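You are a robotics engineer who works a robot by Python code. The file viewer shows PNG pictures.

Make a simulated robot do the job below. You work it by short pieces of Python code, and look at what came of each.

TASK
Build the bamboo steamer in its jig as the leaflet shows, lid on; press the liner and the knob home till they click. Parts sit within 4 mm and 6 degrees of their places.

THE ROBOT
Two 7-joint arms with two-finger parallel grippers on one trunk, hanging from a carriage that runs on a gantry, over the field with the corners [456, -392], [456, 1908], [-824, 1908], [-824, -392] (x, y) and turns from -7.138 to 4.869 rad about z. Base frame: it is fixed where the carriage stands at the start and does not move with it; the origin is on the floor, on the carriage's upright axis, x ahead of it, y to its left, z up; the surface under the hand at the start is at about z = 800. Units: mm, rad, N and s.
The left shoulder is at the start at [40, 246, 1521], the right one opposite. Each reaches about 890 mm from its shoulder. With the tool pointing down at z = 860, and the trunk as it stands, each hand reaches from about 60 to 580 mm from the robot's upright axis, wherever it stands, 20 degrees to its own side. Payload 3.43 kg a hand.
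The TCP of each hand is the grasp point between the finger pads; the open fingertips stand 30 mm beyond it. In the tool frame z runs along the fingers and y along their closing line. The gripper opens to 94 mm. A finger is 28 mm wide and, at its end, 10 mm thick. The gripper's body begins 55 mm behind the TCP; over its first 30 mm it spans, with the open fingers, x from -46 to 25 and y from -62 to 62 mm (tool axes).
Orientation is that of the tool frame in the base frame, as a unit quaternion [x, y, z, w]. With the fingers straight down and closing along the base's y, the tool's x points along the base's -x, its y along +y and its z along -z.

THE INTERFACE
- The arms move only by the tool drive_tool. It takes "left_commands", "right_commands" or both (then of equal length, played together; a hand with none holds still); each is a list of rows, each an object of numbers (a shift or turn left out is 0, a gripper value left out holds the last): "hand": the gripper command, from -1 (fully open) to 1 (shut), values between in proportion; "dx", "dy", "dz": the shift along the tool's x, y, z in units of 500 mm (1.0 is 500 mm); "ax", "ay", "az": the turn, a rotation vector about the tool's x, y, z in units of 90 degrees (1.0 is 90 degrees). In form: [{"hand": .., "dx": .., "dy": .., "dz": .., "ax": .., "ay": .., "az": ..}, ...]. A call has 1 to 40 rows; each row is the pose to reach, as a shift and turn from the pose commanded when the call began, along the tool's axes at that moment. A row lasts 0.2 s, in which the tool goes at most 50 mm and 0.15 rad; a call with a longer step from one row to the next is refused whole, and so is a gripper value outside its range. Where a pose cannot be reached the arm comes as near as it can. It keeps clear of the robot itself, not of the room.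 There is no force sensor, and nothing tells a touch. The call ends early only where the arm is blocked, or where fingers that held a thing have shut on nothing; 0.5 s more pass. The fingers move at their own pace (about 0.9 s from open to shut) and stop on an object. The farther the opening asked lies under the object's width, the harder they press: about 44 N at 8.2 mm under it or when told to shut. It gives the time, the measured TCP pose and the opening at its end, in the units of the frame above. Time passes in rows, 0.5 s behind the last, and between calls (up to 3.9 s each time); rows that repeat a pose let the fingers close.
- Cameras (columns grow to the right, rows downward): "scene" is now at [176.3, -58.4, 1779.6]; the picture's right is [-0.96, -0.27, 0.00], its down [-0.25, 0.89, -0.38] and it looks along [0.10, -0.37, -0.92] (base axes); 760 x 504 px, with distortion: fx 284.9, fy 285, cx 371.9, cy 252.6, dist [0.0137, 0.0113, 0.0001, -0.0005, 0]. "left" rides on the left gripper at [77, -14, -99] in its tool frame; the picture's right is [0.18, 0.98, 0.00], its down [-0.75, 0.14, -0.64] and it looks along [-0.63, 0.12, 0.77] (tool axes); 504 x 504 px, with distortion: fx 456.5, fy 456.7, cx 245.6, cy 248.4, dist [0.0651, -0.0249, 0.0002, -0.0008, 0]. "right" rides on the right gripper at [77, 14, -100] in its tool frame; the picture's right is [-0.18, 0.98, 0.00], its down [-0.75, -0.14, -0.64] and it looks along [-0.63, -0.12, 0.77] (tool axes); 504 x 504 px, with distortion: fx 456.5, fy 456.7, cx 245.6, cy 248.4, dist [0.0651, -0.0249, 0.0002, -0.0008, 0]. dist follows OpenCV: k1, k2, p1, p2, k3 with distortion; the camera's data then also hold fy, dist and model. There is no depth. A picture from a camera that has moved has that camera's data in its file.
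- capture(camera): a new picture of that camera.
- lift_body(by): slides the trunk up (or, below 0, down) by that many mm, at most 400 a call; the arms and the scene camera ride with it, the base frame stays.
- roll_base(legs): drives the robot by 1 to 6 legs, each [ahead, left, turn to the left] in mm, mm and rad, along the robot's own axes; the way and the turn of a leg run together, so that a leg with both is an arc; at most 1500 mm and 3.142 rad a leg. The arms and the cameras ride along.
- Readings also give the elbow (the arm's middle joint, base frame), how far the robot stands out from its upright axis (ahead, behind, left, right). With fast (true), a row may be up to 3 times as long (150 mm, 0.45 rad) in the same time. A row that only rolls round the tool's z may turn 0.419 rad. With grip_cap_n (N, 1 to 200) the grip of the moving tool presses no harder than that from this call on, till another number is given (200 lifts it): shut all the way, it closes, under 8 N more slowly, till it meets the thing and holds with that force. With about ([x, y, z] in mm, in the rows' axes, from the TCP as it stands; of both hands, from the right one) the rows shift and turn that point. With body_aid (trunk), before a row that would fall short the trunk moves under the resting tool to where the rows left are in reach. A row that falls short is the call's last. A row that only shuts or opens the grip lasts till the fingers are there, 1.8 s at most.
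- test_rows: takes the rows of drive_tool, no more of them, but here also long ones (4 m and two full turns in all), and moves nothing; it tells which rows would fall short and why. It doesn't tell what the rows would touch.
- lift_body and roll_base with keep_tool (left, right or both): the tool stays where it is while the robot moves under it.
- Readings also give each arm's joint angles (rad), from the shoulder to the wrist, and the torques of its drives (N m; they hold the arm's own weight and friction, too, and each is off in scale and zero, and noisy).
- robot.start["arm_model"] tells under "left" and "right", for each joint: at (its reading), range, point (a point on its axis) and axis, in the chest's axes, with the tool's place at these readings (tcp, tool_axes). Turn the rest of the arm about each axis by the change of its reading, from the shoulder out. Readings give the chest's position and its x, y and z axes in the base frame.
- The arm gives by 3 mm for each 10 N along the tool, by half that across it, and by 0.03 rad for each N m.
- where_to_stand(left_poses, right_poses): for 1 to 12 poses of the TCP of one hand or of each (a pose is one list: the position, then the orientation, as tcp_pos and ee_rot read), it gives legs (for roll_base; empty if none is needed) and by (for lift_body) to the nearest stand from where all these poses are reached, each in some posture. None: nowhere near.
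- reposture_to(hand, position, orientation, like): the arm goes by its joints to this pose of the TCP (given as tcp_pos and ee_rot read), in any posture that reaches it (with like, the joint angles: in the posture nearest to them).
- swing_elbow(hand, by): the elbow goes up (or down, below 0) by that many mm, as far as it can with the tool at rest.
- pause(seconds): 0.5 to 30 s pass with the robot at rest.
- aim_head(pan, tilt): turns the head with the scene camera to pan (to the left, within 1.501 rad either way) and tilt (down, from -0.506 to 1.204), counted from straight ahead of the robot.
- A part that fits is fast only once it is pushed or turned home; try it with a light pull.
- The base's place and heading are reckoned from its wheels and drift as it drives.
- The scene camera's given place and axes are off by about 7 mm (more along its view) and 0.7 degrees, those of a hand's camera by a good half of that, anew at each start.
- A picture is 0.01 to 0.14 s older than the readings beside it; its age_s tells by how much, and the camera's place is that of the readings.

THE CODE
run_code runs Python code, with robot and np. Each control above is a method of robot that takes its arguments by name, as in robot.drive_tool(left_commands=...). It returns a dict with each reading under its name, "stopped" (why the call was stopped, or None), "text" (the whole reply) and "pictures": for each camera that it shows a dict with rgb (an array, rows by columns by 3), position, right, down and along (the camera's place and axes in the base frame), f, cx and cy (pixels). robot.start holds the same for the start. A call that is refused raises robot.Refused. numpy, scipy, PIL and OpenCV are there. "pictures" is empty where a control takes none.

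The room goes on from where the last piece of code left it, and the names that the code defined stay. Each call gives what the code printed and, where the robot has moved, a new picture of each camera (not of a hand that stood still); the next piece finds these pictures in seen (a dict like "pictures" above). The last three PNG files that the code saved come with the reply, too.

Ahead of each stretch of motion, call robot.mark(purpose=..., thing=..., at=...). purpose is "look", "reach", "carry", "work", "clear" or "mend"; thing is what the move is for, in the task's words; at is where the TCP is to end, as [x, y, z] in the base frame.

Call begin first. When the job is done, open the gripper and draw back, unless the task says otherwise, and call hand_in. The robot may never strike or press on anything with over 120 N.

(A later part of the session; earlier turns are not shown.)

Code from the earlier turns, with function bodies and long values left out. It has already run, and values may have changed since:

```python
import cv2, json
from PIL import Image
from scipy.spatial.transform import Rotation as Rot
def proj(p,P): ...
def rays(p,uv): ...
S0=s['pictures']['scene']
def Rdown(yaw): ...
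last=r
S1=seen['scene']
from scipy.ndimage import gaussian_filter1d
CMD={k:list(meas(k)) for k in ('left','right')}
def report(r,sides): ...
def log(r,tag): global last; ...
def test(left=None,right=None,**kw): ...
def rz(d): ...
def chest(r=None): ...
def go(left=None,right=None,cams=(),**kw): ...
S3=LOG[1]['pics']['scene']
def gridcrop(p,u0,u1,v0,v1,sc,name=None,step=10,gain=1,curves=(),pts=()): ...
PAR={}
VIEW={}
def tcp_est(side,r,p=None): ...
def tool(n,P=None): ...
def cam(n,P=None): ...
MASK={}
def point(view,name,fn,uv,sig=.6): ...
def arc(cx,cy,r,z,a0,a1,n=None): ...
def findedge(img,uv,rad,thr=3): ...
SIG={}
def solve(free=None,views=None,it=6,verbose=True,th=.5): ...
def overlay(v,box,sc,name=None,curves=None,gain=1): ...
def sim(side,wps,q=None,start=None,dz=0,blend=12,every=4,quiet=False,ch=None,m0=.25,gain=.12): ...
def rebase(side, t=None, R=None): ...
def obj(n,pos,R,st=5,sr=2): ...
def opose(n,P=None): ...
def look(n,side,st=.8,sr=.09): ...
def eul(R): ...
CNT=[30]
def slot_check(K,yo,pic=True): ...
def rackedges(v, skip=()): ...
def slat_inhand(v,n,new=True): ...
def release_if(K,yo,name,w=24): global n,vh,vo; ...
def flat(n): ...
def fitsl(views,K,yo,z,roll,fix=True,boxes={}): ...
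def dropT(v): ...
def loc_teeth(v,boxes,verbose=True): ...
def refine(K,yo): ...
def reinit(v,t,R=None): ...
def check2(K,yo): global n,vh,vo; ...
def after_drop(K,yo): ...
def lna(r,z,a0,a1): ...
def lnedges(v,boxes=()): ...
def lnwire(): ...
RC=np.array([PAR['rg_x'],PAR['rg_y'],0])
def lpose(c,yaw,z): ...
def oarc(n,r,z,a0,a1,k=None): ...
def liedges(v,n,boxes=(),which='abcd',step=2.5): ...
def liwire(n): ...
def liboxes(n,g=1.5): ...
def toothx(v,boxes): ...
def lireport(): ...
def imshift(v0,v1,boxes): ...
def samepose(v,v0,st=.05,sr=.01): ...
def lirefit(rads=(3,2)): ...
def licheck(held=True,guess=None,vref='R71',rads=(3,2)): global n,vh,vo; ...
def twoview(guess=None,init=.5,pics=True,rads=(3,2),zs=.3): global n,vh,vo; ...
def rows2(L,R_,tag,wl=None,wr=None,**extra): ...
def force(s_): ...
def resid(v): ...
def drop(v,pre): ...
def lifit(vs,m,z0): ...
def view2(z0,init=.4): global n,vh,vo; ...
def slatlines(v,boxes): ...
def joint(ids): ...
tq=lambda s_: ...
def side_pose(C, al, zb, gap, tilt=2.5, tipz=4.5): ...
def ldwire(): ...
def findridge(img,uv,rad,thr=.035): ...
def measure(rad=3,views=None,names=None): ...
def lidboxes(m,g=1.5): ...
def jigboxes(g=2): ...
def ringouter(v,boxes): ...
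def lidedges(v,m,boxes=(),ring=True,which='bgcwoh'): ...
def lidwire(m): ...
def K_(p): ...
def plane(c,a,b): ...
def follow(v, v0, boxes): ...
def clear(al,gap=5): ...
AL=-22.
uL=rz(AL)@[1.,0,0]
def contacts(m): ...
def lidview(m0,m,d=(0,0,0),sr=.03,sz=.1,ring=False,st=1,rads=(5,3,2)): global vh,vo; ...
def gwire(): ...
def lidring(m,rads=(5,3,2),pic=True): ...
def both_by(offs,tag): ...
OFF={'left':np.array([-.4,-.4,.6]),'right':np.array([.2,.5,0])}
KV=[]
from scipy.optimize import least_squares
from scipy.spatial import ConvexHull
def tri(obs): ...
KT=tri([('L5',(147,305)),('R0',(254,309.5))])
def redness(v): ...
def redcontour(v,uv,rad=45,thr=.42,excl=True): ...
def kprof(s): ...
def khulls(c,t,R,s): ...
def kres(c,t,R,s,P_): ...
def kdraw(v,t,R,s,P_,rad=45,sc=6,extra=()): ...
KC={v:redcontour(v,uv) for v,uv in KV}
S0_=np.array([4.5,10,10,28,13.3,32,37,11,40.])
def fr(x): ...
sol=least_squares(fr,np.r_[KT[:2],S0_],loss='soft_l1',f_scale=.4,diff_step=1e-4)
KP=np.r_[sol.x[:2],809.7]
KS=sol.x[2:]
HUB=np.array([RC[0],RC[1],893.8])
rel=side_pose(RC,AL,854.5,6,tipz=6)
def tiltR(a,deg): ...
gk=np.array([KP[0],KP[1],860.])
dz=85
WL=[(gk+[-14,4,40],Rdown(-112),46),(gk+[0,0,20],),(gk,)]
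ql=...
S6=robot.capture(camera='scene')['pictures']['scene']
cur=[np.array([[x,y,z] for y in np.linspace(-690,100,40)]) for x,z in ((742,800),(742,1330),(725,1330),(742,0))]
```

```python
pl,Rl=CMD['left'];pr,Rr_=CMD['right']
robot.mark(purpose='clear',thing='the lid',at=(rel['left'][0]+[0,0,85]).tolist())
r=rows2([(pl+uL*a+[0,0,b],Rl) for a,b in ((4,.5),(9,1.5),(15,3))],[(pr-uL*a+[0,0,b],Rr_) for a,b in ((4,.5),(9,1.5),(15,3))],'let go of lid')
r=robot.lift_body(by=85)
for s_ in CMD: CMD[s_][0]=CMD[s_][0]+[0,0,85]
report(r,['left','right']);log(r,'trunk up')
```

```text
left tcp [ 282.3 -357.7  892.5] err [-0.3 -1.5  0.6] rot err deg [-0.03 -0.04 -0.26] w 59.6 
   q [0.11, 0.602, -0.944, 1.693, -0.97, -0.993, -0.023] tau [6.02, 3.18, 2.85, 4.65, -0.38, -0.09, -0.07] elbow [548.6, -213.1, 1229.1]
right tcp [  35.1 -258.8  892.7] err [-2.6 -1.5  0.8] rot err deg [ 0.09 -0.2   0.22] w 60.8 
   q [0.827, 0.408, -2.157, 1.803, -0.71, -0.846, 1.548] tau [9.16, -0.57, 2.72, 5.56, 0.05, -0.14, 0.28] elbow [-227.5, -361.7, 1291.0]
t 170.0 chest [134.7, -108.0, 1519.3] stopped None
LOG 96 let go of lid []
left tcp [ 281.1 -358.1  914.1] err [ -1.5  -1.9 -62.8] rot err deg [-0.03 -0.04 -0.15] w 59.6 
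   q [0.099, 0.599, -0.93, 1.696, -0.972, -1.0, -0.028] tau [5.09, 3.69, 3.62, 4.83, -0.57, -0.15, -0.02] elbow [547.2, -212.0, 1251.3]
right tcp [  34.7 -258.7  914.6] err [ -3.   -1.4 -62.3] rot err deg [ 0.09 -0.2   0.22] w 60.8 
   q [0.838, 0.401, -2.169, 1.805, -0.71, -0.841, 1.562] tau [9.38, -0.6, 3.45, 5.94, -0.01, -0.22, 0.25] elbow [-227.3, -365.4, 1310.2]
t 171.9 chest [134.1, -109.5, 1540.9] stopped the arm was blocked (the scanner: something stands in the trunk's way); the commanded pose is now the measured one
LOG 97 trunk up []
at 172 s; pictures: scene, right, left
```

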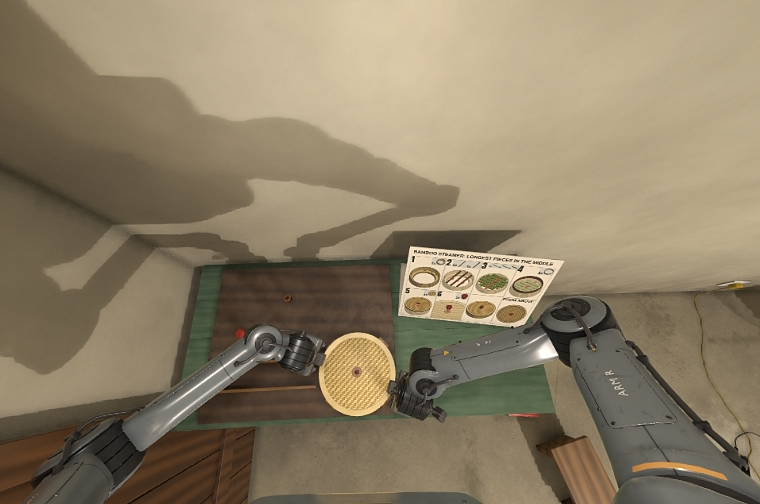

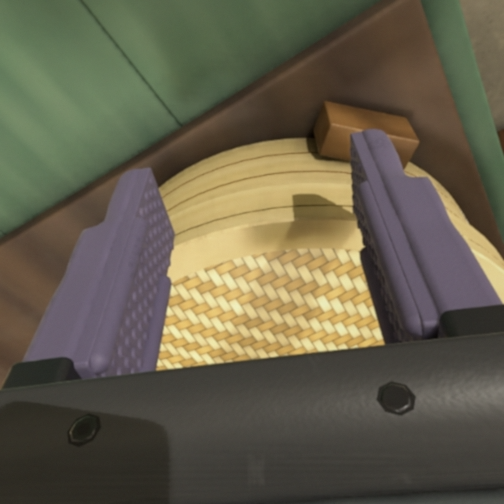

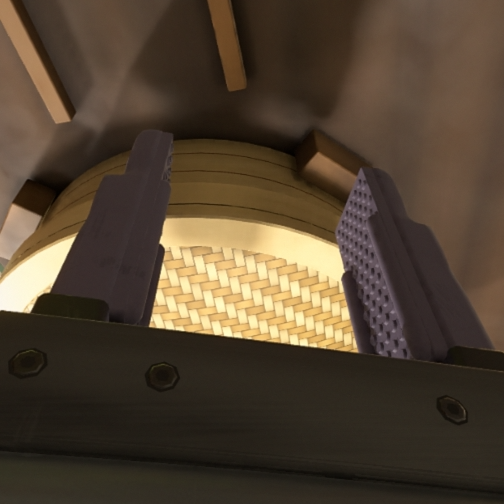

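```python
CNT[0]+=1;vh,vo='L%d'%CNT[0],'R%d'%CNT[0];obj('d8',[RC[0],RC[1],854.8],np.eye(3),2,1.);
for v,s_ in ((vh,'left'),(vo,'right')):
    look(v,s_,1.6,.1);VIEW[v]['t']=tcp_est(s_,last)[0]*.7+VIEW[v]['t']*.3+OFF[s_];lidedges(v,'d8',ring=False,which='bgcwoh');ringouter(v,lidboxes('d8'))
for rad in (4,3,2): measure(rad,[vh,vo]);solve(free=['d8_',vh+'_',vo+'_'],views=[vh,vo],verbose=rad==2,th=.7)
t,R=opose('d8');print('lid offset',(t-RC).round(2),'normal',np.degrees(R[:2,2]).round(2),'sig',[float(round(SIG['d8_'+a],2)) for a in ('tx','ty','tz','rx','ry')])
for v,s_ in ((vh,'left'),(vo,'right')): print(tool(v)[0],tool(v)[0]-CMD[s_][0],tool(v)[0]-tcp_est(s_,last)[0],eul(tool(v)[1]@CMD[s_][1].T))
Image.fromarray(np.hstack([overlay(vh,(0,504,0,380),1.9),overlay(vo,(0,504,0,380),1.9)])).save('b.png')
```

```text
L89 tcp by picture [ 282.14 -357.    915.06] last [ 281.09 -358.21  913.79]
R89 tcp by picture [  36.27 -258.74  913.27] last [  34.76 -259.46  913.88]
median abs 0.24 n 275 bad: [('L89', 'd8w#0', 0.9), ('R89', 'd8w#1', 0.9)]
lid offset [ -0.06   0.18 854.94] normal [-0.16 -0.51] sig [0.37, 0.48, 0.18, 0.36, 0.29]
[ 281.73 -358.36  914.58] [ -0.83  -2.17 -62.31] [ 0.64 -0.15  0.79] [-0.1  -0.04 -0.15]
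[  33.65 -258.64  913.35] [ -4.06  -1.37 -63.54] [-1.11  0.82 -0.53] [ 0.12 -0.12  0.19]
at 172 s; pictures: b.png
```

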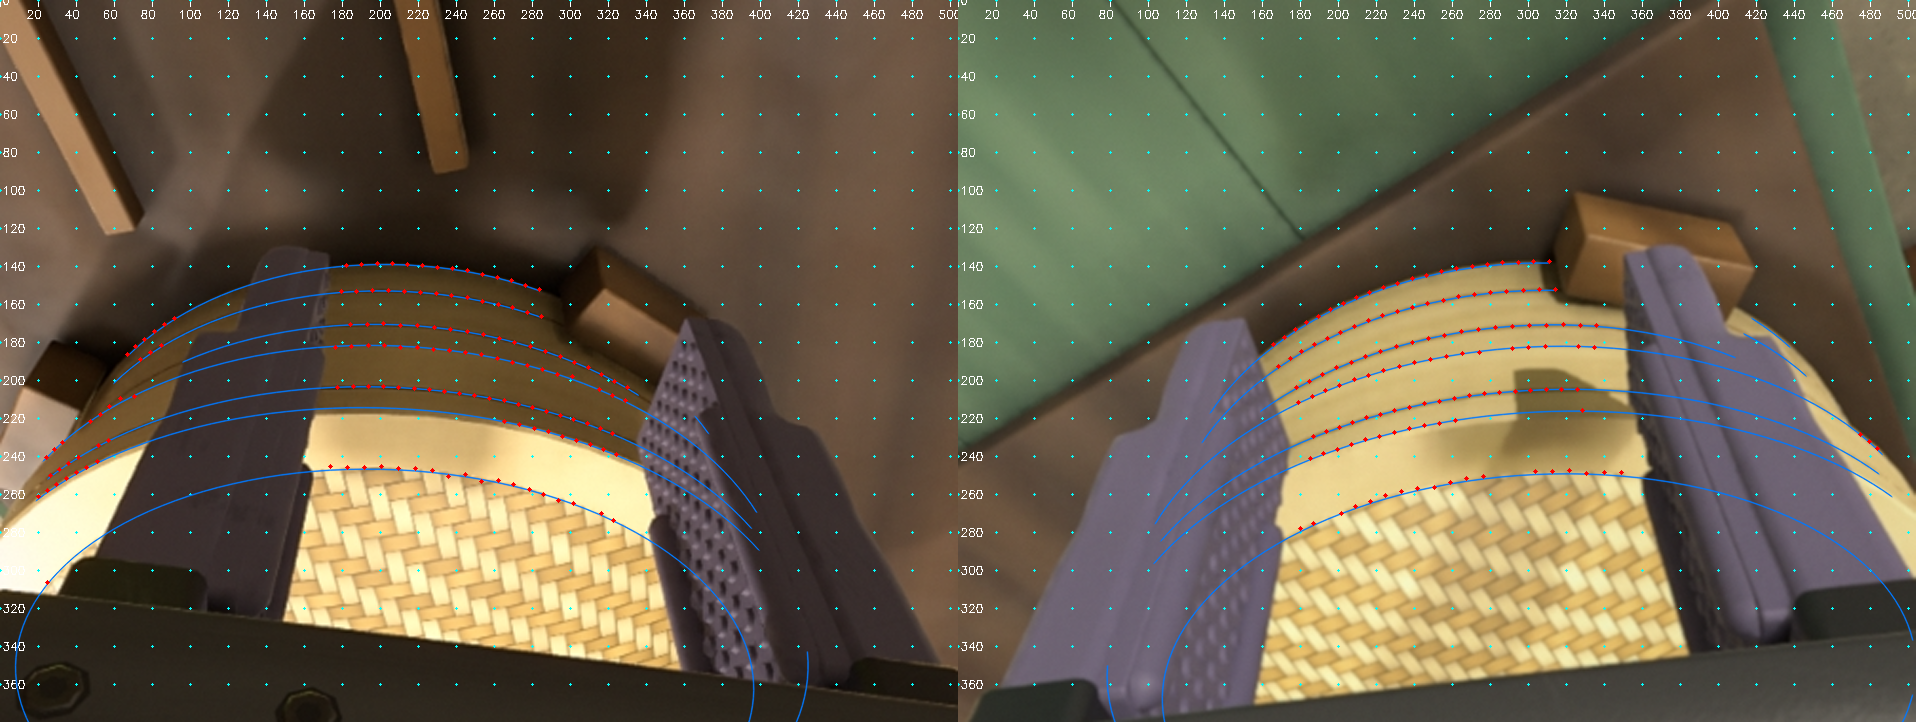

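```python
print(r['text'])
rebase('left',*tool(vh));rebase('right',*tool(vo))
E=np.array([[690.,-225,1330],[740,-225,1330],[640,-212,1300]])
for nm,p in (('S0',S0),('S1',S1),('S3',S3),('S6',S6),('start',robot.start['pictures']['scene'])):
    print(nm,np.round(p['position']),np.round(p['along'],2),proj(p,E).round().tolist(),((E-p['position'])@p['along']).round())
Image.fromarray(np.hstack([S0['rgb'],S1['rgb']])).save('a.png')
```

```text
t: 171.9
left_tcp_pos: [281.1, -358.1, 914.1]
left_ee_rot: [0.981, -0.192, -0.021, -0.004]
left_width: 59.6
left_joint angles: [0.099, 0.599, -0.93, 1.696, -0.972, -1.0, -0.028]
left_joint torques: [5.09, 3.69, 3.62, 4.83, -0.57, -0.15, -0.02]
left_elbow: [547.2, -212.0, 1251.3]
right_tcp_pos: [34.7, -258.7, 914.6]
right_ee_rot: [0.189, 0.982, -0.003, 0.023]
right_width: 60.8
right_joint angles: [0.838, 0.401, -2.169, 1.805, -0.71, -0.841, 1.562]
right_joint torques: [9.38, -0.6, 3.45, 5.94, -0.01, -0.22, 0.25]
right_elbow: [-227.3, -365.4, 1310.2]
trunk travel left (down, up): [-695.0, 86.0]
robot x, y, heading: [137.2, -107.3, -1.6]
stands out: [347.0, 94.0, 500.0, 431.0]
chest position: [134.1, -109.5, 1540.9]
chest axes: [[-0.0284, -0.9996, 0.0], [0.9996, -0.0284, 0.0], [0.0, 0.0, 1.0]]
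head pan, tilt: [-0.002, 1.201]
stopped: the arm was blocked (the scanner: something stands in the trunk's way); the commanded pose is now the measured one
S0 [ 176.  -58. 1780.] [ 0.1  -0.37 -0.92] [[125.0, 196.0], [100.0, 189.0], [158.0, 216.0]] [529. 534. 547.]
S1 [  46. -202. 1778.] [-0.01 -0.36 -0.93] [[-111.0, 370.0], [-163.0, 374.0], [-36.0, 375.0]] [420. 420. 444.]
S3 [  46. -202. 1779.] [-0.01 -0.36 -0.93] [[-111.0, 370.0], [-162.0, 374.0], [-36.0, 375.0]] [421. 420. 445.]
S6 [ 129. -328. 1778.] [-0.01 -0.36 -0.93] [[-106.0, 487.0], [-166.0, 496.0], [-22.0, 481.0]] [375. 374. 399.]
start [ 176.  -58. 1780.] [ 0.1  -0.37 -0.92] [[125.0, 196.0], [100.0, 189.0], [158.0, 216.0]] [529. 534. 547.]
at 172 s; pictures: a.png
```

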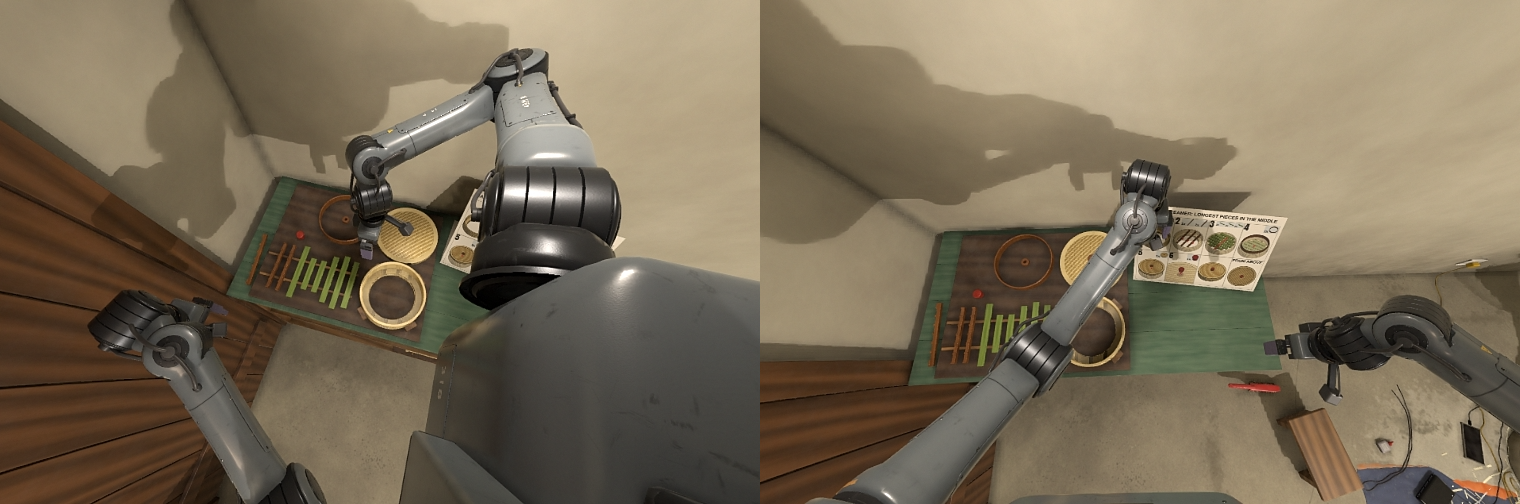

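```python
import io,contextlib,re
def simq(*a,**k):
    f=io.StringIO()
    with contextlib.redirect_stdout(f): q=sim(*a,every=1,**k)
    txt=f.getvalue();ex=max(float(m) for m in re.findall(r'elbow \[\s*(-?\d+)\.',txt));return q,'%s max elbow x %.0f'%(re.search(r'worst margin \S+ j\d err \S+',txt).group(0),ex)
c0,Rb=chest();pl,Rl=CMD['left'];pr,Rr_=CMD['right']
for D in ([0,0,0],[-80,0,0],[-80,50,0],[-85,100,0],[-110,40,0]):
  for tl in (0,7):
    D=np.array(D,float);ch=(c0+D,Rb);Rk=tiltR(AL,tl)
    ql,a=simq('left',[(pl-D,)]);qr,e=simq('right',[(pr-D,)])
    ql,b=simq('left',[(gk+[-14,4,36],Rk),(gk+[0,0,20],),(gk,)],q=ql,ch=ch,blend=6);q4=ql[3]
    ql,c_=simq('left',[(gk+[0,0,20],),([300,-357,945],),([HUB[0]+15,HUB[1]-5,956],),([HUB[0],HUB[1],949],)],q=ql,start=(gk,Rk),ch=ch,blend=6)
    qr,d=simq('right',[(RC-uL*137+[0,0,955],tiltR(AL+180,22))],q=qr,ch=ch)
    print(D[:2],tl,'| reach',b,'q4 %.2f'%q4,'| carry',c_,'| right',d[:22])
```

```text
[0. 0.] 0 | reach worst margin 0.50 j5 err 0.0 max elbow x 632 q4 1.26 | carry worst margin 0.17 j5 err 0.0 max elbow x 628 | right worst margin 0.17 j3 e
[0. 0.] 7 | reach worst margin 0.50 j5 err 0.0 max elbow x 631 q4 1.17 | carry worst margin 0.28 j5 err 0.0 max elbow x 627 | right worst margin 0.17 j3 e
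[-80.   0.] 0 | reach worst margin 0.57 j5 err 0.0 max elbow x 571 q4 1.10 | carry worst margin 0.27 j5 err 0.0 max elbow x 569 | right worst margin 0.21 j3 e
[-80.   0.] 7 | reach worst margin 0.55 j5 err 0.0 max elbow x 568 q4 0.97 | carry worst margin 0.36 j5 err 0.0 max elbow x 568 | right worst margin 0.21 j3 e
[-80.  50.] 0 | reach worst margin 0.47 j5 err 0.0 max elbow x 548 q4 0.90 | carry worst margin 0.18 j5 err 0.0 max elbow x 548 | right worst margin 0.34 j3 e
[-80.  50.] 7 | reach worst margin 0.46 j5 err 0.0 max elbow x 545 q4 0.72 | carry worst margin 0.26 j5 err 0.0 max elbow x 546 | right worst margin 0.34 j3 e
[-85. 100.] 0 | reach worst margin 0.41 j5 err 0.0 max elbow x 518 q4 0.56 | carry worst margin 0.15 j5 err 0.1 max elbow x 521 | right worst margin 0.45 j3 e
[-85. 100.] 7 | reach worst margin 0.03 j4 err 4.1 max elbow x 514 q4 0.07 | carry worst margin -1.40 j4 err 0.1 max elbow x 443 | right worst margin 0.45 j3 e
[-110.   40.] 0 | reach worst margin 0.51 j5 err 0.0 max elbow x 528 q4 0.85 | carry worst margin 0.24 j5 err 0.0 max elbow x 531 | right worst margin 0.35 j3 e
[-110.   40.] 7 | reach worst margin 0.48 j5 err 0.0 max elbow x 526 q4 0.63 | carry worst margin 0.31 j5 err 0.1 max elbow x 529 | right worst margin 0.35 j3 e
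at 172 s; pictures: none, as the robot has not moved
```

```python
POBS=RC-uL*140+[0,0,955];ROBS=tiltR(AL+180,22)
WL=[(pl+(gk+[0,0,45]-pl)*.22,tiltR(AL,1),52)];WR=[(pr+[0,0,14]-uL*4,tiltR(AL+180,5)),(POBS,ROBS)]
test(left=WL,right=WR,blend=4,v0=14,v1=14)
robot.mark(purpose='reach',thing='the knob',at=gk.tolist())
go(left=WL,right=WR,blend=4,v0=14,v1=14,tag='off the lid')
D=np.array([-80.,10,0]);c0,Rb=chest()
r=robot.roll_base(legs=[[float(D@Rb[:,0]),float(D@Rb[:,1]),0.]],keep_tool='both');report(r,['left','right']);log(r,'roll from wall')
```

```text
5 rows
every row is in reach
left tcp [ 338.2 -375.1  913.1] err [1.3 0.7 0.6] rot err deg [-0.02  0.29 -0.15] w 52.7 
   q [0.105, 0.703, -0.899, 1.695, -0.956, -0.918, -0.079] tau [5.98, 5.91, 3.88, 4.35, -0.55, -0.17, 0.01] elbow [579.8, -208.6, 1270.3]
right tcp [  28.4 -252.9  954.6] err [ 0.2  1.6 -0.4] rot err deg [-0.11  0.06  0.25] w 60.8 
   q [0.845, 0.681, -2.34, 2.018, 0.093, -0.787, 0.897] tau [6.3, 2.16, 1.33, 6.69, 0.47, 0.1, 0.24] elbow [-314.9, -330.4, 1341.8]
t 173.2 chest [134.1, -109.5, 1540.7] stopped None
LOG 98 off the lid []
left tcp [ 339.2 -374.8  912.5] err [2.3 1.  0. ] rot err deg [-0.04  0.18 -0.01] w 52.7 
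   q [0.082, 0.86, -0.855, 1.681, -0.904, -0.759, -0.171] tau [5.52, 9.32, 4.65, 3.65, -0.44, -0.06, -0.02] elbow [540.4, -191.2, 1303.9]
right tcp [  31.1 -253.2  954.4] err [ 2.9  1.3 -0.6] rot err deg [-0.02  0.05  0.38] w 60.8 
   q [0.777, 0.487, -2.171, 1.932, -0.134, -0.883, 1.082] tau [7.75, 0.08, 3.08, 7.19, 0.53, -0.05, 0.3] elbow [-335.2, -334.7, 1307.7]
t 175.6 chest [57.1, -98.8, 1540.3] stopped None
LOG 99 roll from wall []
at 176 s; pictures: scene, right, left
```

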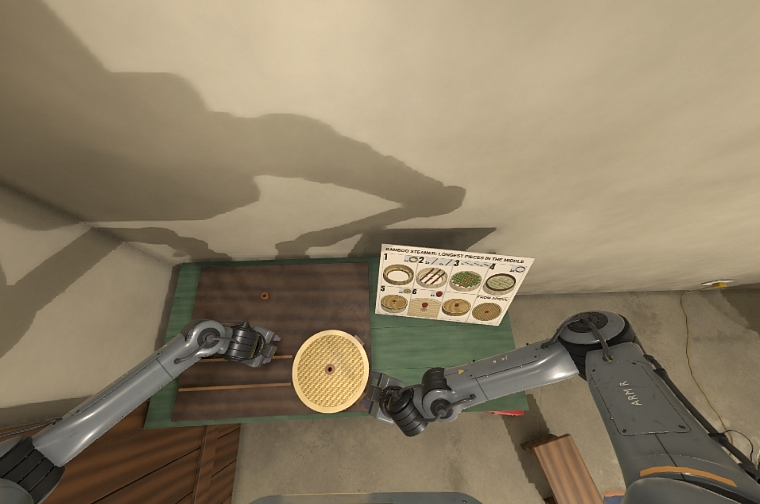

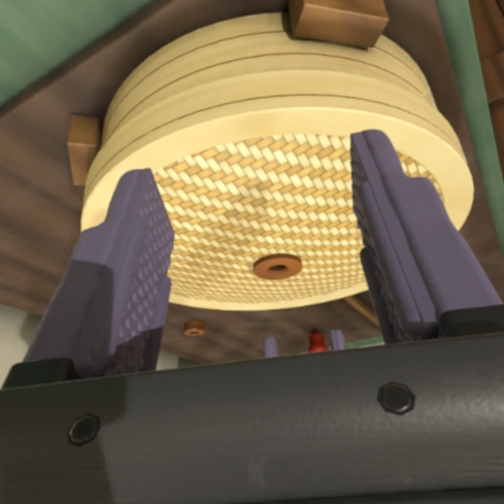

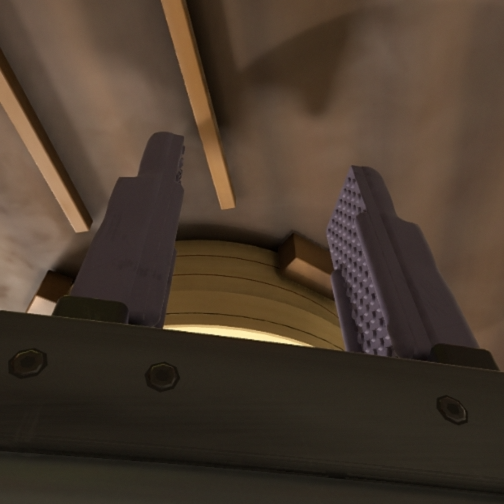

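```python
V89=[vh,vo];CNT[0]+=1;vh,vo='L%d'%CNT[0],'R%d'%CNT[0]
for v,s_ in ((vh,'left'),(vo,'right')):
    look(v,s_,2,.15);VIEW[v]['t']=tcp_est(s_,last)[0]*.7+VIEW[v]['t']*.3+OFF[s_];lidedges(v,'d8',ring=False,which='bgcoh');ringouter(v,lidboxes('d8'))
for rad in (4,3): measure(rad,[vh,vo]);solve(free=[vh+'_',vo+'_'],views=[vh,vo],verbose=False)
for v in V89: drop(v,'d8w')
vs=V89+[vh,vo]
for rad in (3,2): measure(rad,vs);solve(free=['d8_']+[v+'_' for v in vs],views=vs,verbose=rad==2,th=.6)
t,R=opose('d8');print('lid offset',(t-RC).round(2),'normal',np.degrees(R[:2,2]).round(2),'sig',[float(round(SIG['d8_'+a],2)) for a in ('tx','ty','tz','rx','ry')],'hub',t+R@[0,0,PAR['lm_hh']])
for v,s_ in ((vh,'left'),(vo,'right')): print(tool(v)[0],tool(v)[0]-CMD[s_][0],tool(v)[0]-tcp_est(s_,last)[0],eul(tool(v)[1]@CMD[s_][1].T))
Image.fromarray(np.hstack([overlay(vh,(0,504,0,380),1.9),overlay(vo,(0,504,0,380),1.9)])).save('b.png')
Image.fromarray(np.hstack([kdraw(vo,KP,np.eye(3),KS,np.zeros((0,2)),30,10),gridcrop(cam(vo),247,307,237,297,10,step=20)])).save('a.png');VOBS=vo
```

```text
L90 tcp by picture [ 337.91 -374.87  912.65] last [ 339.36 -374.69  911.99]
R90 tcp by picture [  33.12 -253.49  954.91] last [  31.84 -253.58  954.  ]
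median abs 0.25 n 600 bad: [('R90', 'd8b#0', 0.8), ('R90', 'd8c#0', 0.9), ('R90', 'd8h#0', 0.6), ('R90', 'GRV0#1', 1.4)]
lid offset [ -0.33   0.14 854.76] normal [-0.02 -0.19] sig [0.21, 0.19, 0.12, 0.17, 0.15] hub [ 157.71 -306.9   893.59]
[ 338.01 -373.7   911.57] [ 1.09  2.08 -0.9 ] [-1.36  0.99 -0.42] [-0.03  0.05  0.13]
[  33.5  -252.63  948.9 ] [ 5.26  1.84 -6.1 ] [ 1.66  0.95 -5.11] [-0.18 -0.44  0.35]
at 176 s; pictures: b.png, a.png
```

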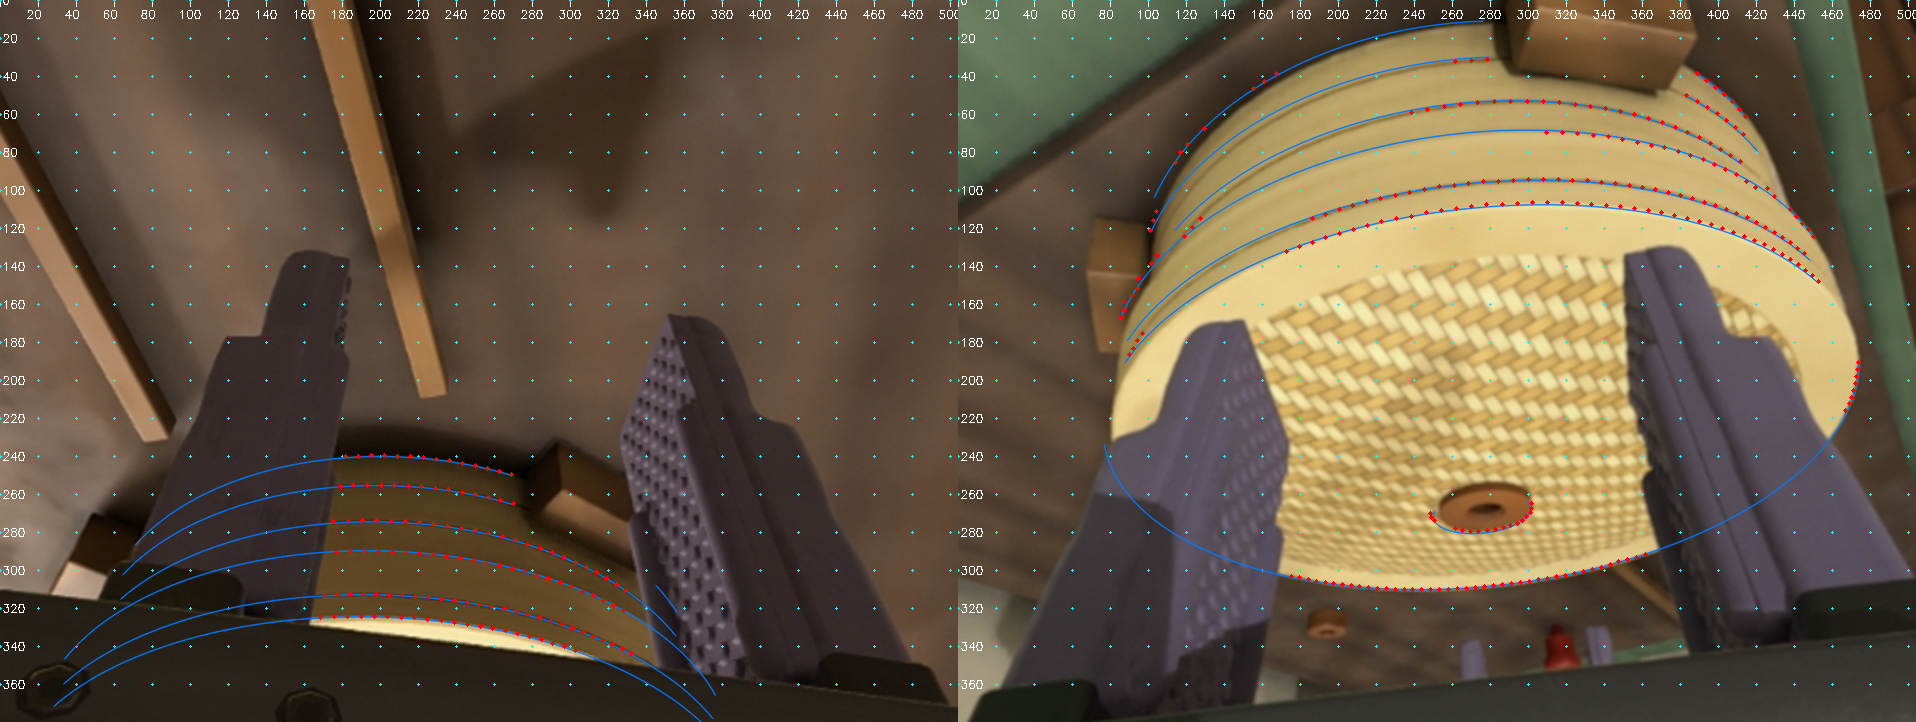

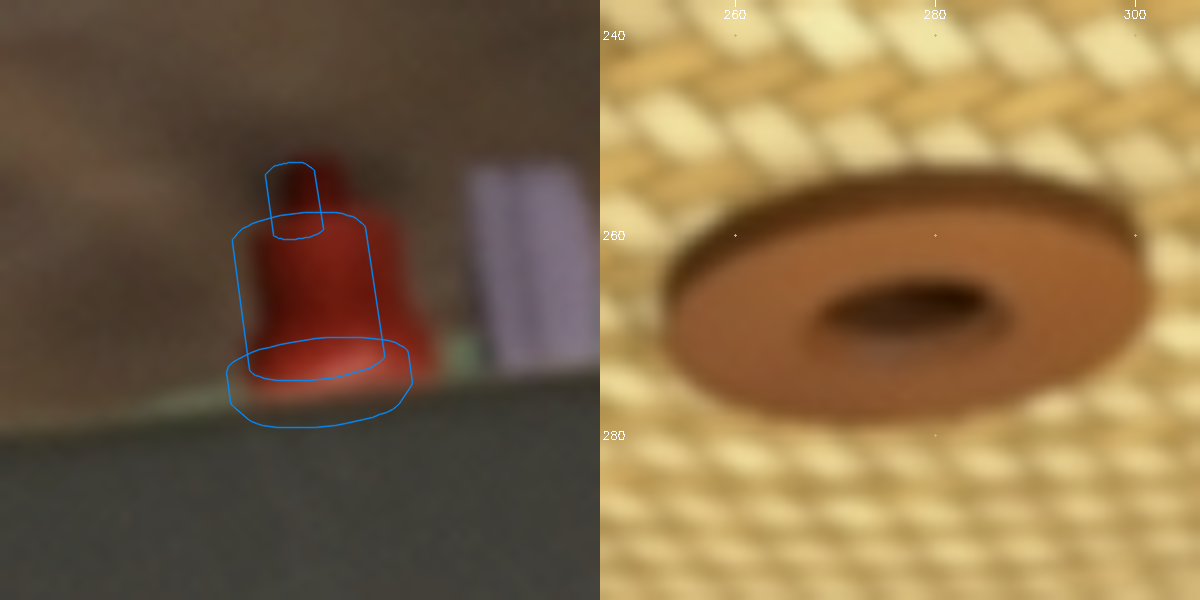

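```python
def hubc(P): t,R=opose('d8',P);return t+R@[0,0,P['lm_hh']]
reinit(vo,VIEW[vo]['t']);point(vo,'hub',hubc,(277.4,267.9),.3)
cc=cam(vo);lidedges(vo,'d8',ring=False,which='g');ringouter(vo,lidboxes('d8'));solve(free=[vo+'_'],views=[vo],verbose=False);print(tool(vo)[0])
Image.fromarray(overlay(vo,(0,504,0,380),3,curves=lidwire('d8')+gwire())).save('a.png')
for rad in (7,5,3): measure(rad,[vo]);solve(free=[vo+'_'],views=[vo],verbose=False)
lidedges(vo,'d8',ring=False,which='gcoh')
for rad in (3,2,2): measure(rad,vs);solve(free=['d8_']+[v+'_' for v in vs],views=vs,verbose=rad==2,th=.6)
t,R=opose('d8');print('lid offset',(t-RC).round(2),'normal',np.degrees(R[:2,2]).round(2),'sig',[float(round(SIG['d8_'+a],2)) for a in ('tx','ty','tz','rx','ry')],'hub',hubc(PAR))
for v,s_ in ((vh,'left'),(vo,'right')): print(tool(v)[0],tool(v)[0]-CMD[s_][0],tool(v)[0]-tcp_est(s_,last)[0],eul(tool(v)[1]@CMD[s_][1].T))
Image.fromarray(np.hstack([overlay(vo,(0,504,0,380),2.4),cv2.resize(kdraw(vo,KP,np.eye(3),KS,np.zeros((0,2)),30,12),(720,912))[:, :720]])).save('b.png')
```

```text
[  31.37 -252.95  952.2 ]
median abs 0.18 n 668 bad: []
median abs 0.18 n 669 bad: []
lid offset [ -0.16  -0.57 854.95] normal [-0.19 -0.07] sig [0.23, 0.19, 0.13, 0.17, 0.16] hub [ 157.75 -307.52  893.78]
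[ 338.61 -374.03  912.43] [ 1.69  1.75 -0.04] [-0.76  0.65  0.44] [-0.02  0.03  0.13]
[  30.56 -253.24  952.51] [ 2.31  1.22 -2.49] [-1.29  0.34 -1.49] [-0.09  0.02  0.32]
at 176 s; pictures: a.png, b.png
```

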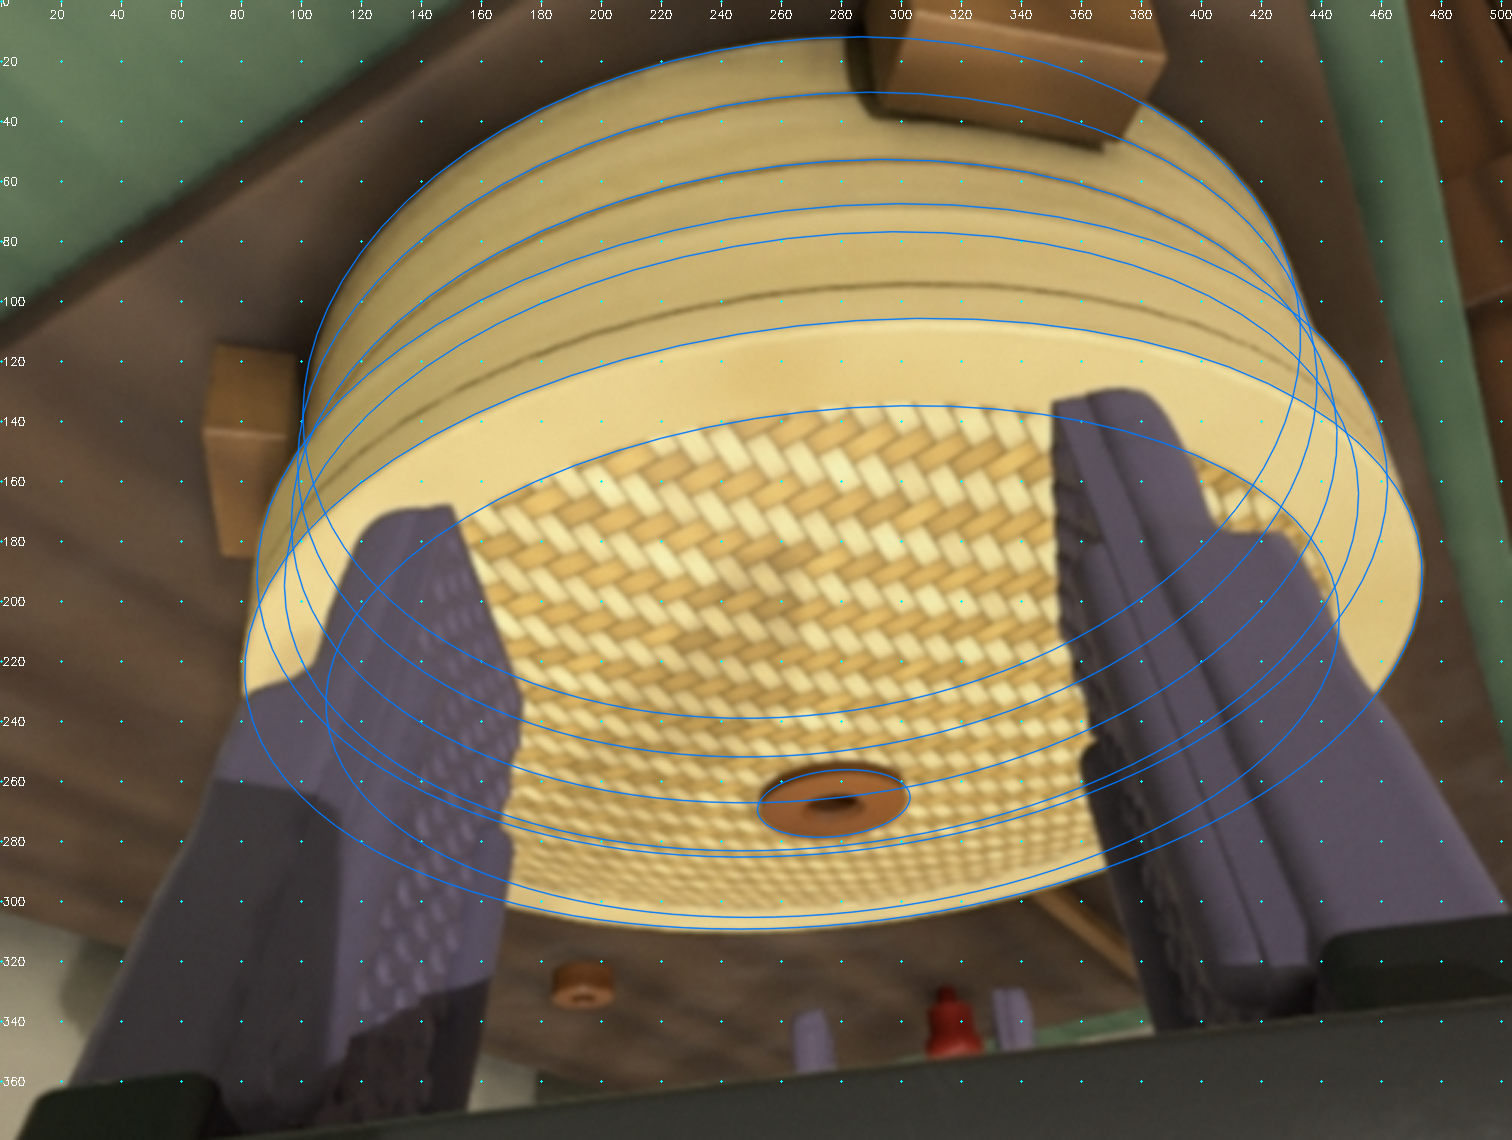

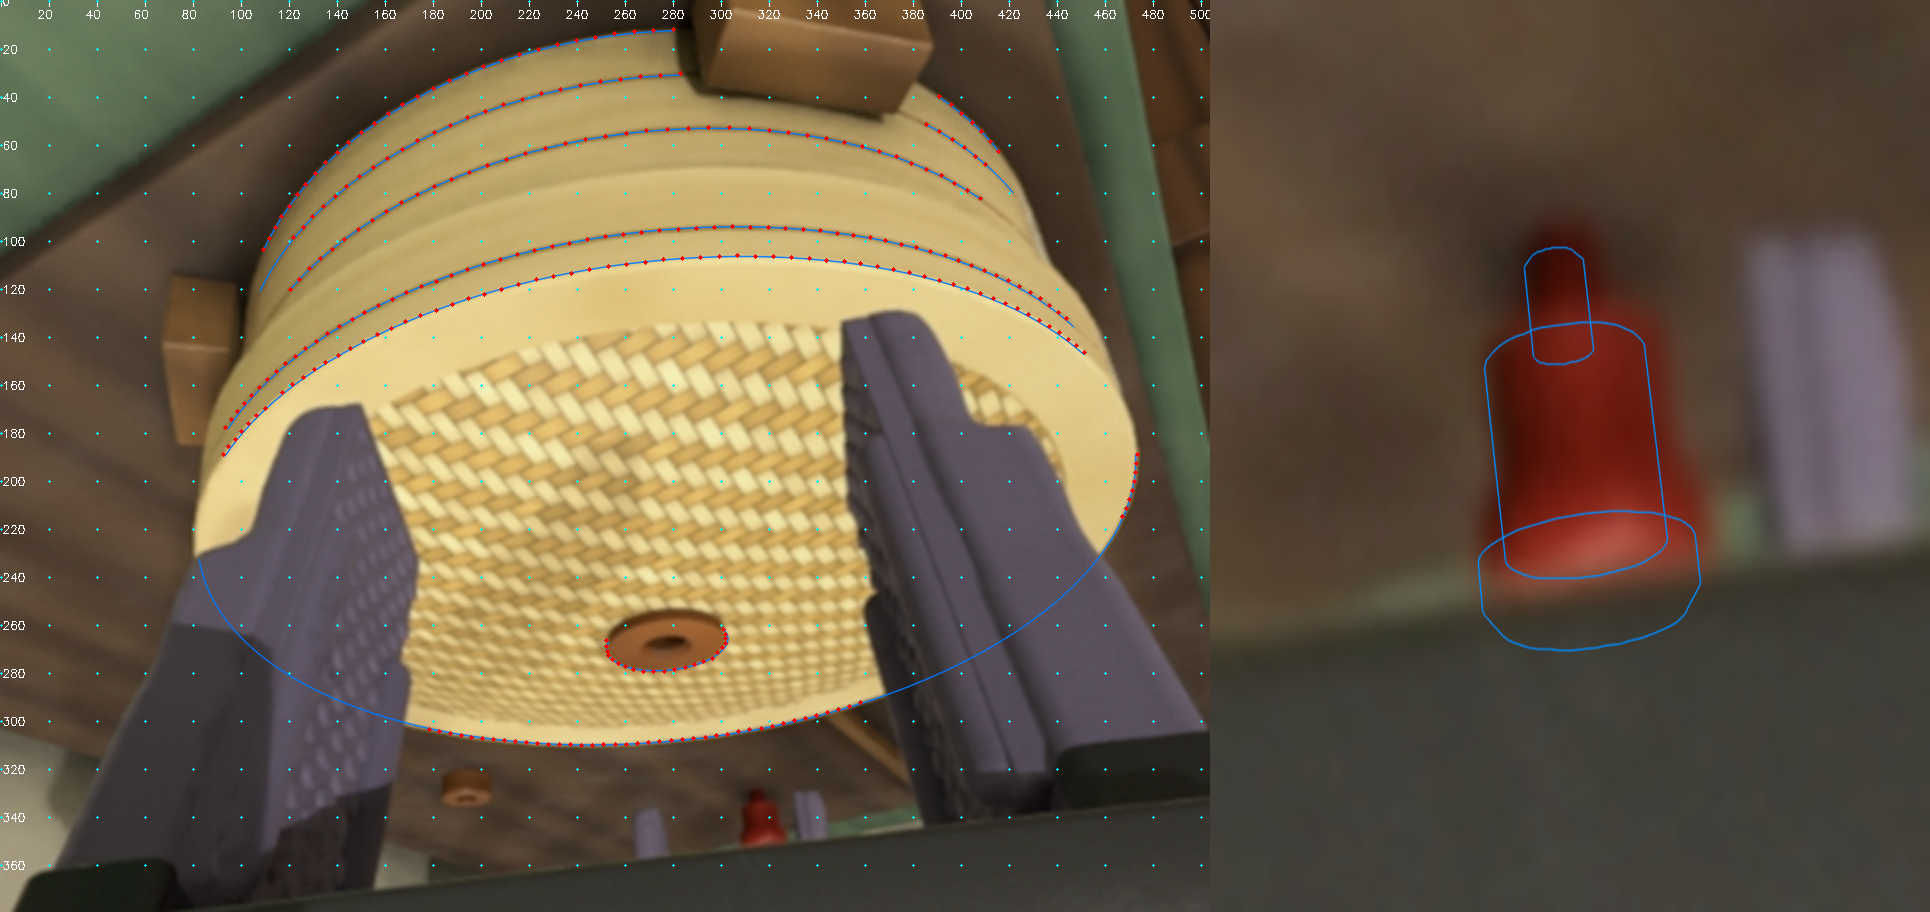

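```python
CMD['left'][0]=tool(vh)[0]*.6+CMD['left'][0]*.4;Rk=tiltR(AL,4);gk=np.array([KP[0],KP[1],841.])-Rk@[0,0,19.];print(gk)
W=[(gk+[-18,5,34],Rk,48),(gk+[0,0,20],),(gk,)]
print(simq('left',W,blend=6)[1]);test(left=W,blend=6,v0=20,v1=7)
robot.mark(purpose='reach',thing='the knob',at=gk.tolist())
go(left=W,blend=6,v0=20,v1=7,tag='at knob')
```

```text
[ 533.82 -438.03  859.95]
worst margin 0.56 j5 err 0.0 max elbow x 567
9 rows
every row is in reach
left tcp [ 533.1 -437.3  859.9] err [-0.7  0.7 -0.1] rot err deg [-0.13  0.34 -0.03] w 49.7 
   q [0.265, 0.871, -0.841, 0.988, -0.853, -0.257, -0.663] tau [8.26, 14.26, 4.61, 0.37, -0.49, -0.09, -0.04] elbow [545.4, -233.2, 1319.1]
t 177.6 chest [56.8, -98.8, 1540.3] stopped None
LOG 100 at knob []
at 178 s; pictures: scene, left
```

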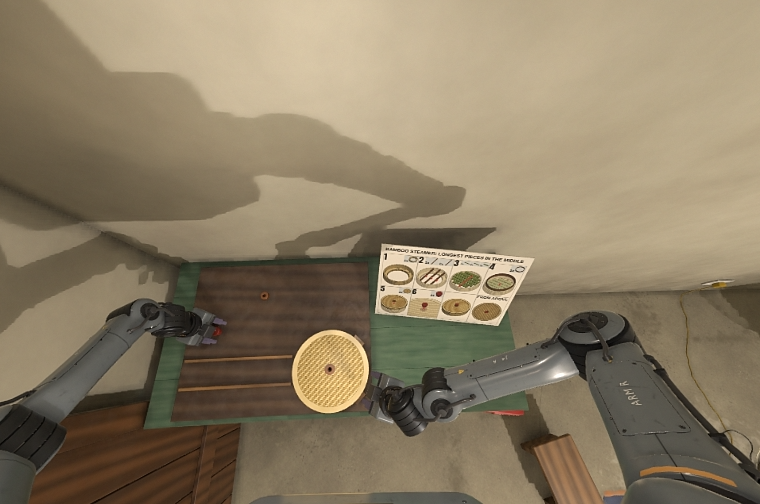

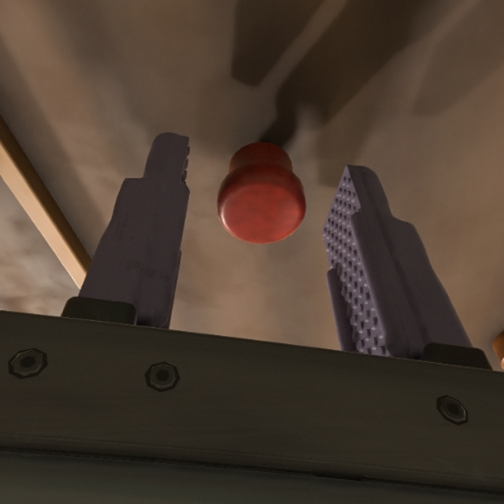

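```python
CNT[0]+=1;vh,vo='L%d'%CNT[0],'R%d'%CNT[0]
look(vh,'left');look(vo,'right');VIEW[vh]['t']=tcp_est('left',last)[0]*.7+VIEW[vh]['t']*.3+[-.6,.5,.3];print(last['stands out'],last['robot x, y, heading'])
m=redness(vh);Image.fromarray(np.hstack([gridcrop(cam(vh),160,370,100,290,4.5,step=20,gain=1.4),cv2.resize(np.clip(m[100:290,160:370]*400,0,255).astype(np.uint8),(945,855))[...,None].repeat(3,2)])).save('a.png')
```

```text
L91 tcp by picture [ 532.86 -437.8   860.04] last [ 533.78 -437.77  859.43]
R91 tcp by picture [  32.03 -253.9   954.59] last [  30.8  -253.42  954.  ]
[382.0, 94.0, 596.0, 460.0] [57.2, -97.7, -1.596]
at 178 s; pictures: a.png
```

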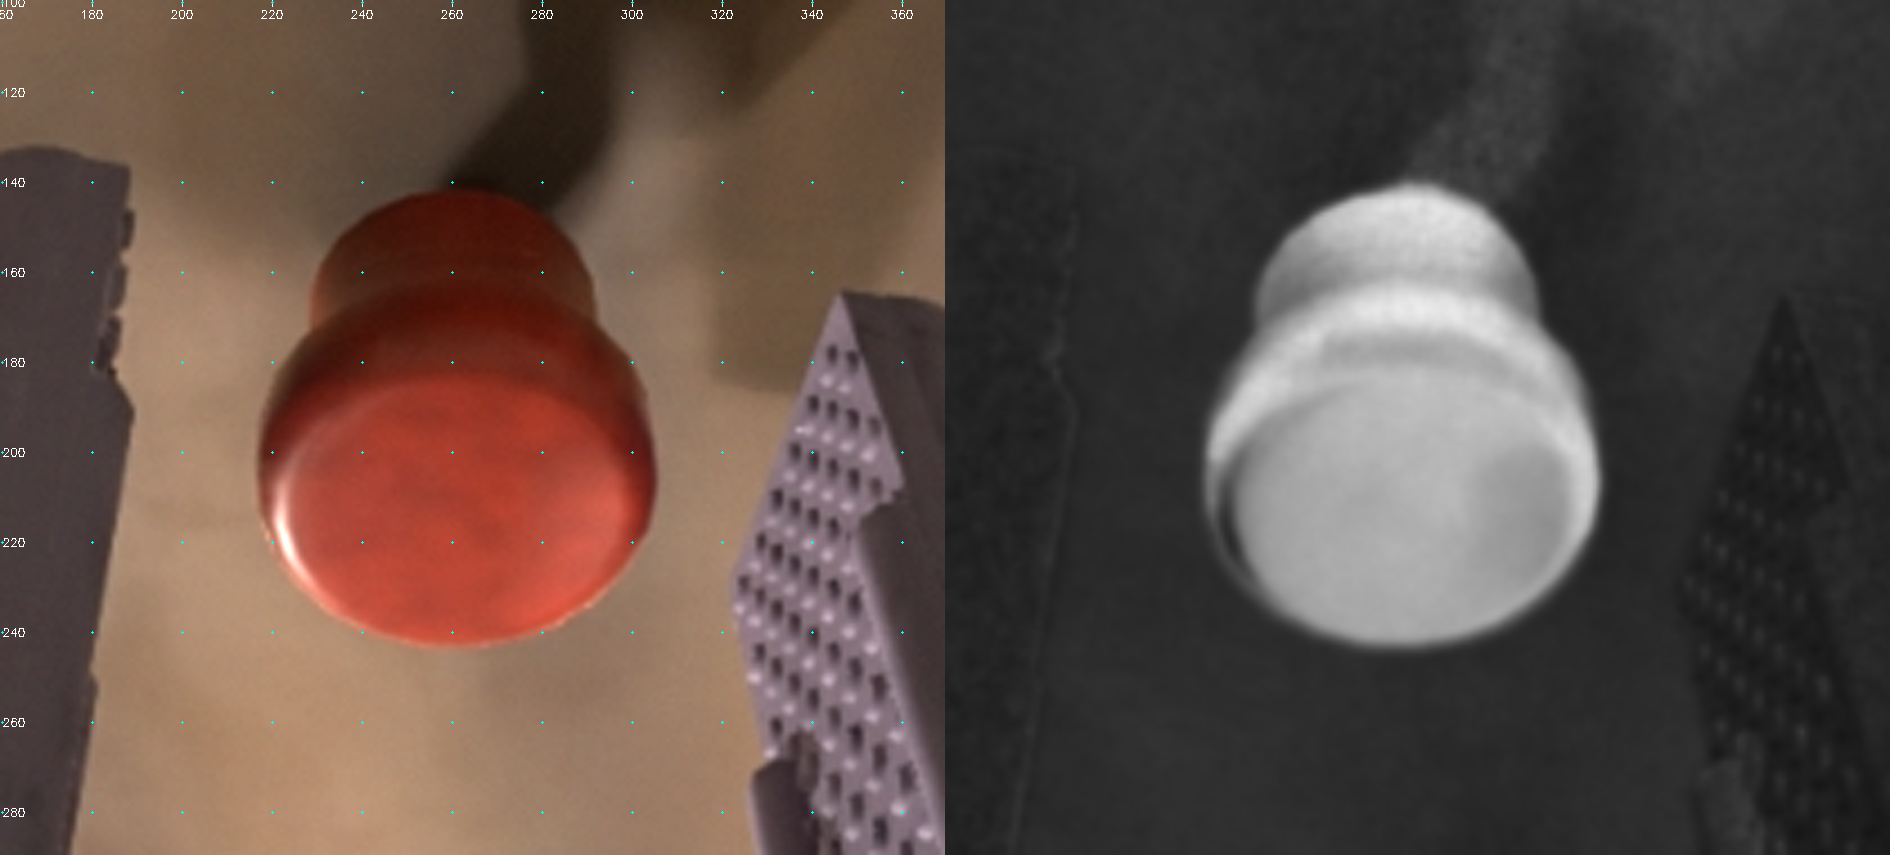

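```python
def kcontour(v,uv,rad=45,thr=.3):
    P_=redcontour(v,uv,rad,thr,False);P_=gaussian_filter1d(P_,1.5,axis=0,mode='wrap');m_,nn,ok=findedge(VIEW[v]['img'],P_,2,2)
    M_=VIEW[v].get('mask',MASK[VIEW[v]['side']]);ii=np.clip(P_.round().astype(int),0,503);ok&=M_[ii[:,1],ii[:,0]]==0;return m_[ok]
def kprof(s): rp,hp,rs,h1,rh,h2,h3,rt,ht=s;return [[(rp-.8,0),(rp,.8),(rp,hp)],[(rs-.5,hp),(rs,hp+.5),(rs-.3,h1)],[(rs-.3,h1),(rh,h2),(rh,h3),(rh-(rh-rt)*.35,h3+(ht-h3)*.7),(rt,ht)]]
samepose(vo,VOBS);KC={v:kcontour(v,uv,thr=.33) for v,uv in KV};KC[vh]=kcontour(vh,(262,192),70,.26);KC[VOBS]=kcontour(VOBS,(317,342),20,.33)
S0_=np.array([4.5,10,11,20,14,25,33,11.5,36.]);vsK=list(KC)
def fr(x):
    out=[(x[2:11]-S0_)/np.array([.4,1.5,1,3,1,3,3,1,2]),x[11:]/1.]
    for i,v in enumerate(vsK): out.append(kres(cam(v),np.r_[x[:2],809.7]+x[11+3*i:14+3*i]*(.6 if v==vh else 1),np.eye(3),x[2:11],KC[v]))
    return np.concatenate(out)
sol=least_squares(fr,np.r_[KP[:2],S0_,np.zeros(3*len(vsK))],loss='soft_l1',f_scale=.4,x_scale=1,jac='3-point');print(sol.x.round(1),np.median(abs(sol.fun)));KS=sol.x[2:11]
i=vsK.index(vh);KL=np.r_[sol.x[:2],809.7]+sol.x[11+3*i:14+3*i]*.6;t,R=tool(vh);print('head centre in tool frame',R.T@(KL+[0,0,30]-t),'tool',t,eul(R@Rk.T))
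Image.fromarray(np.hstack([kdraw(vh,KL,np.eye(3),KS,KC[vh],60,6)]+[kdraw(v,np.r_[sol.x[:2],809.7]+sol.x[11+3*j:14+3*j],np.eye(3),KS,KC[v],30,12)[:,150:600] for j,v in enumerate(vsK) if v in ('L5',VOBS)])).save('a.png')
```

```text
[ 532.5 -437.3    3.8    9.9   10.6   20.4   13.5   26.7   32.1   10.4   36.     0.3   -0.2    0.5    0.    -0.2    0.3    0.4   -0.2    0.2   -1.     0.1
    1.     0.     1.    -1.5] 0.2469100810004221
head centre in tool frame [ 0.43  0.25 19.66] tool [ 532.91 -437.28  859.92] [-0.08  0.29 -0.11]
at 178 s; pictures: a.png
```

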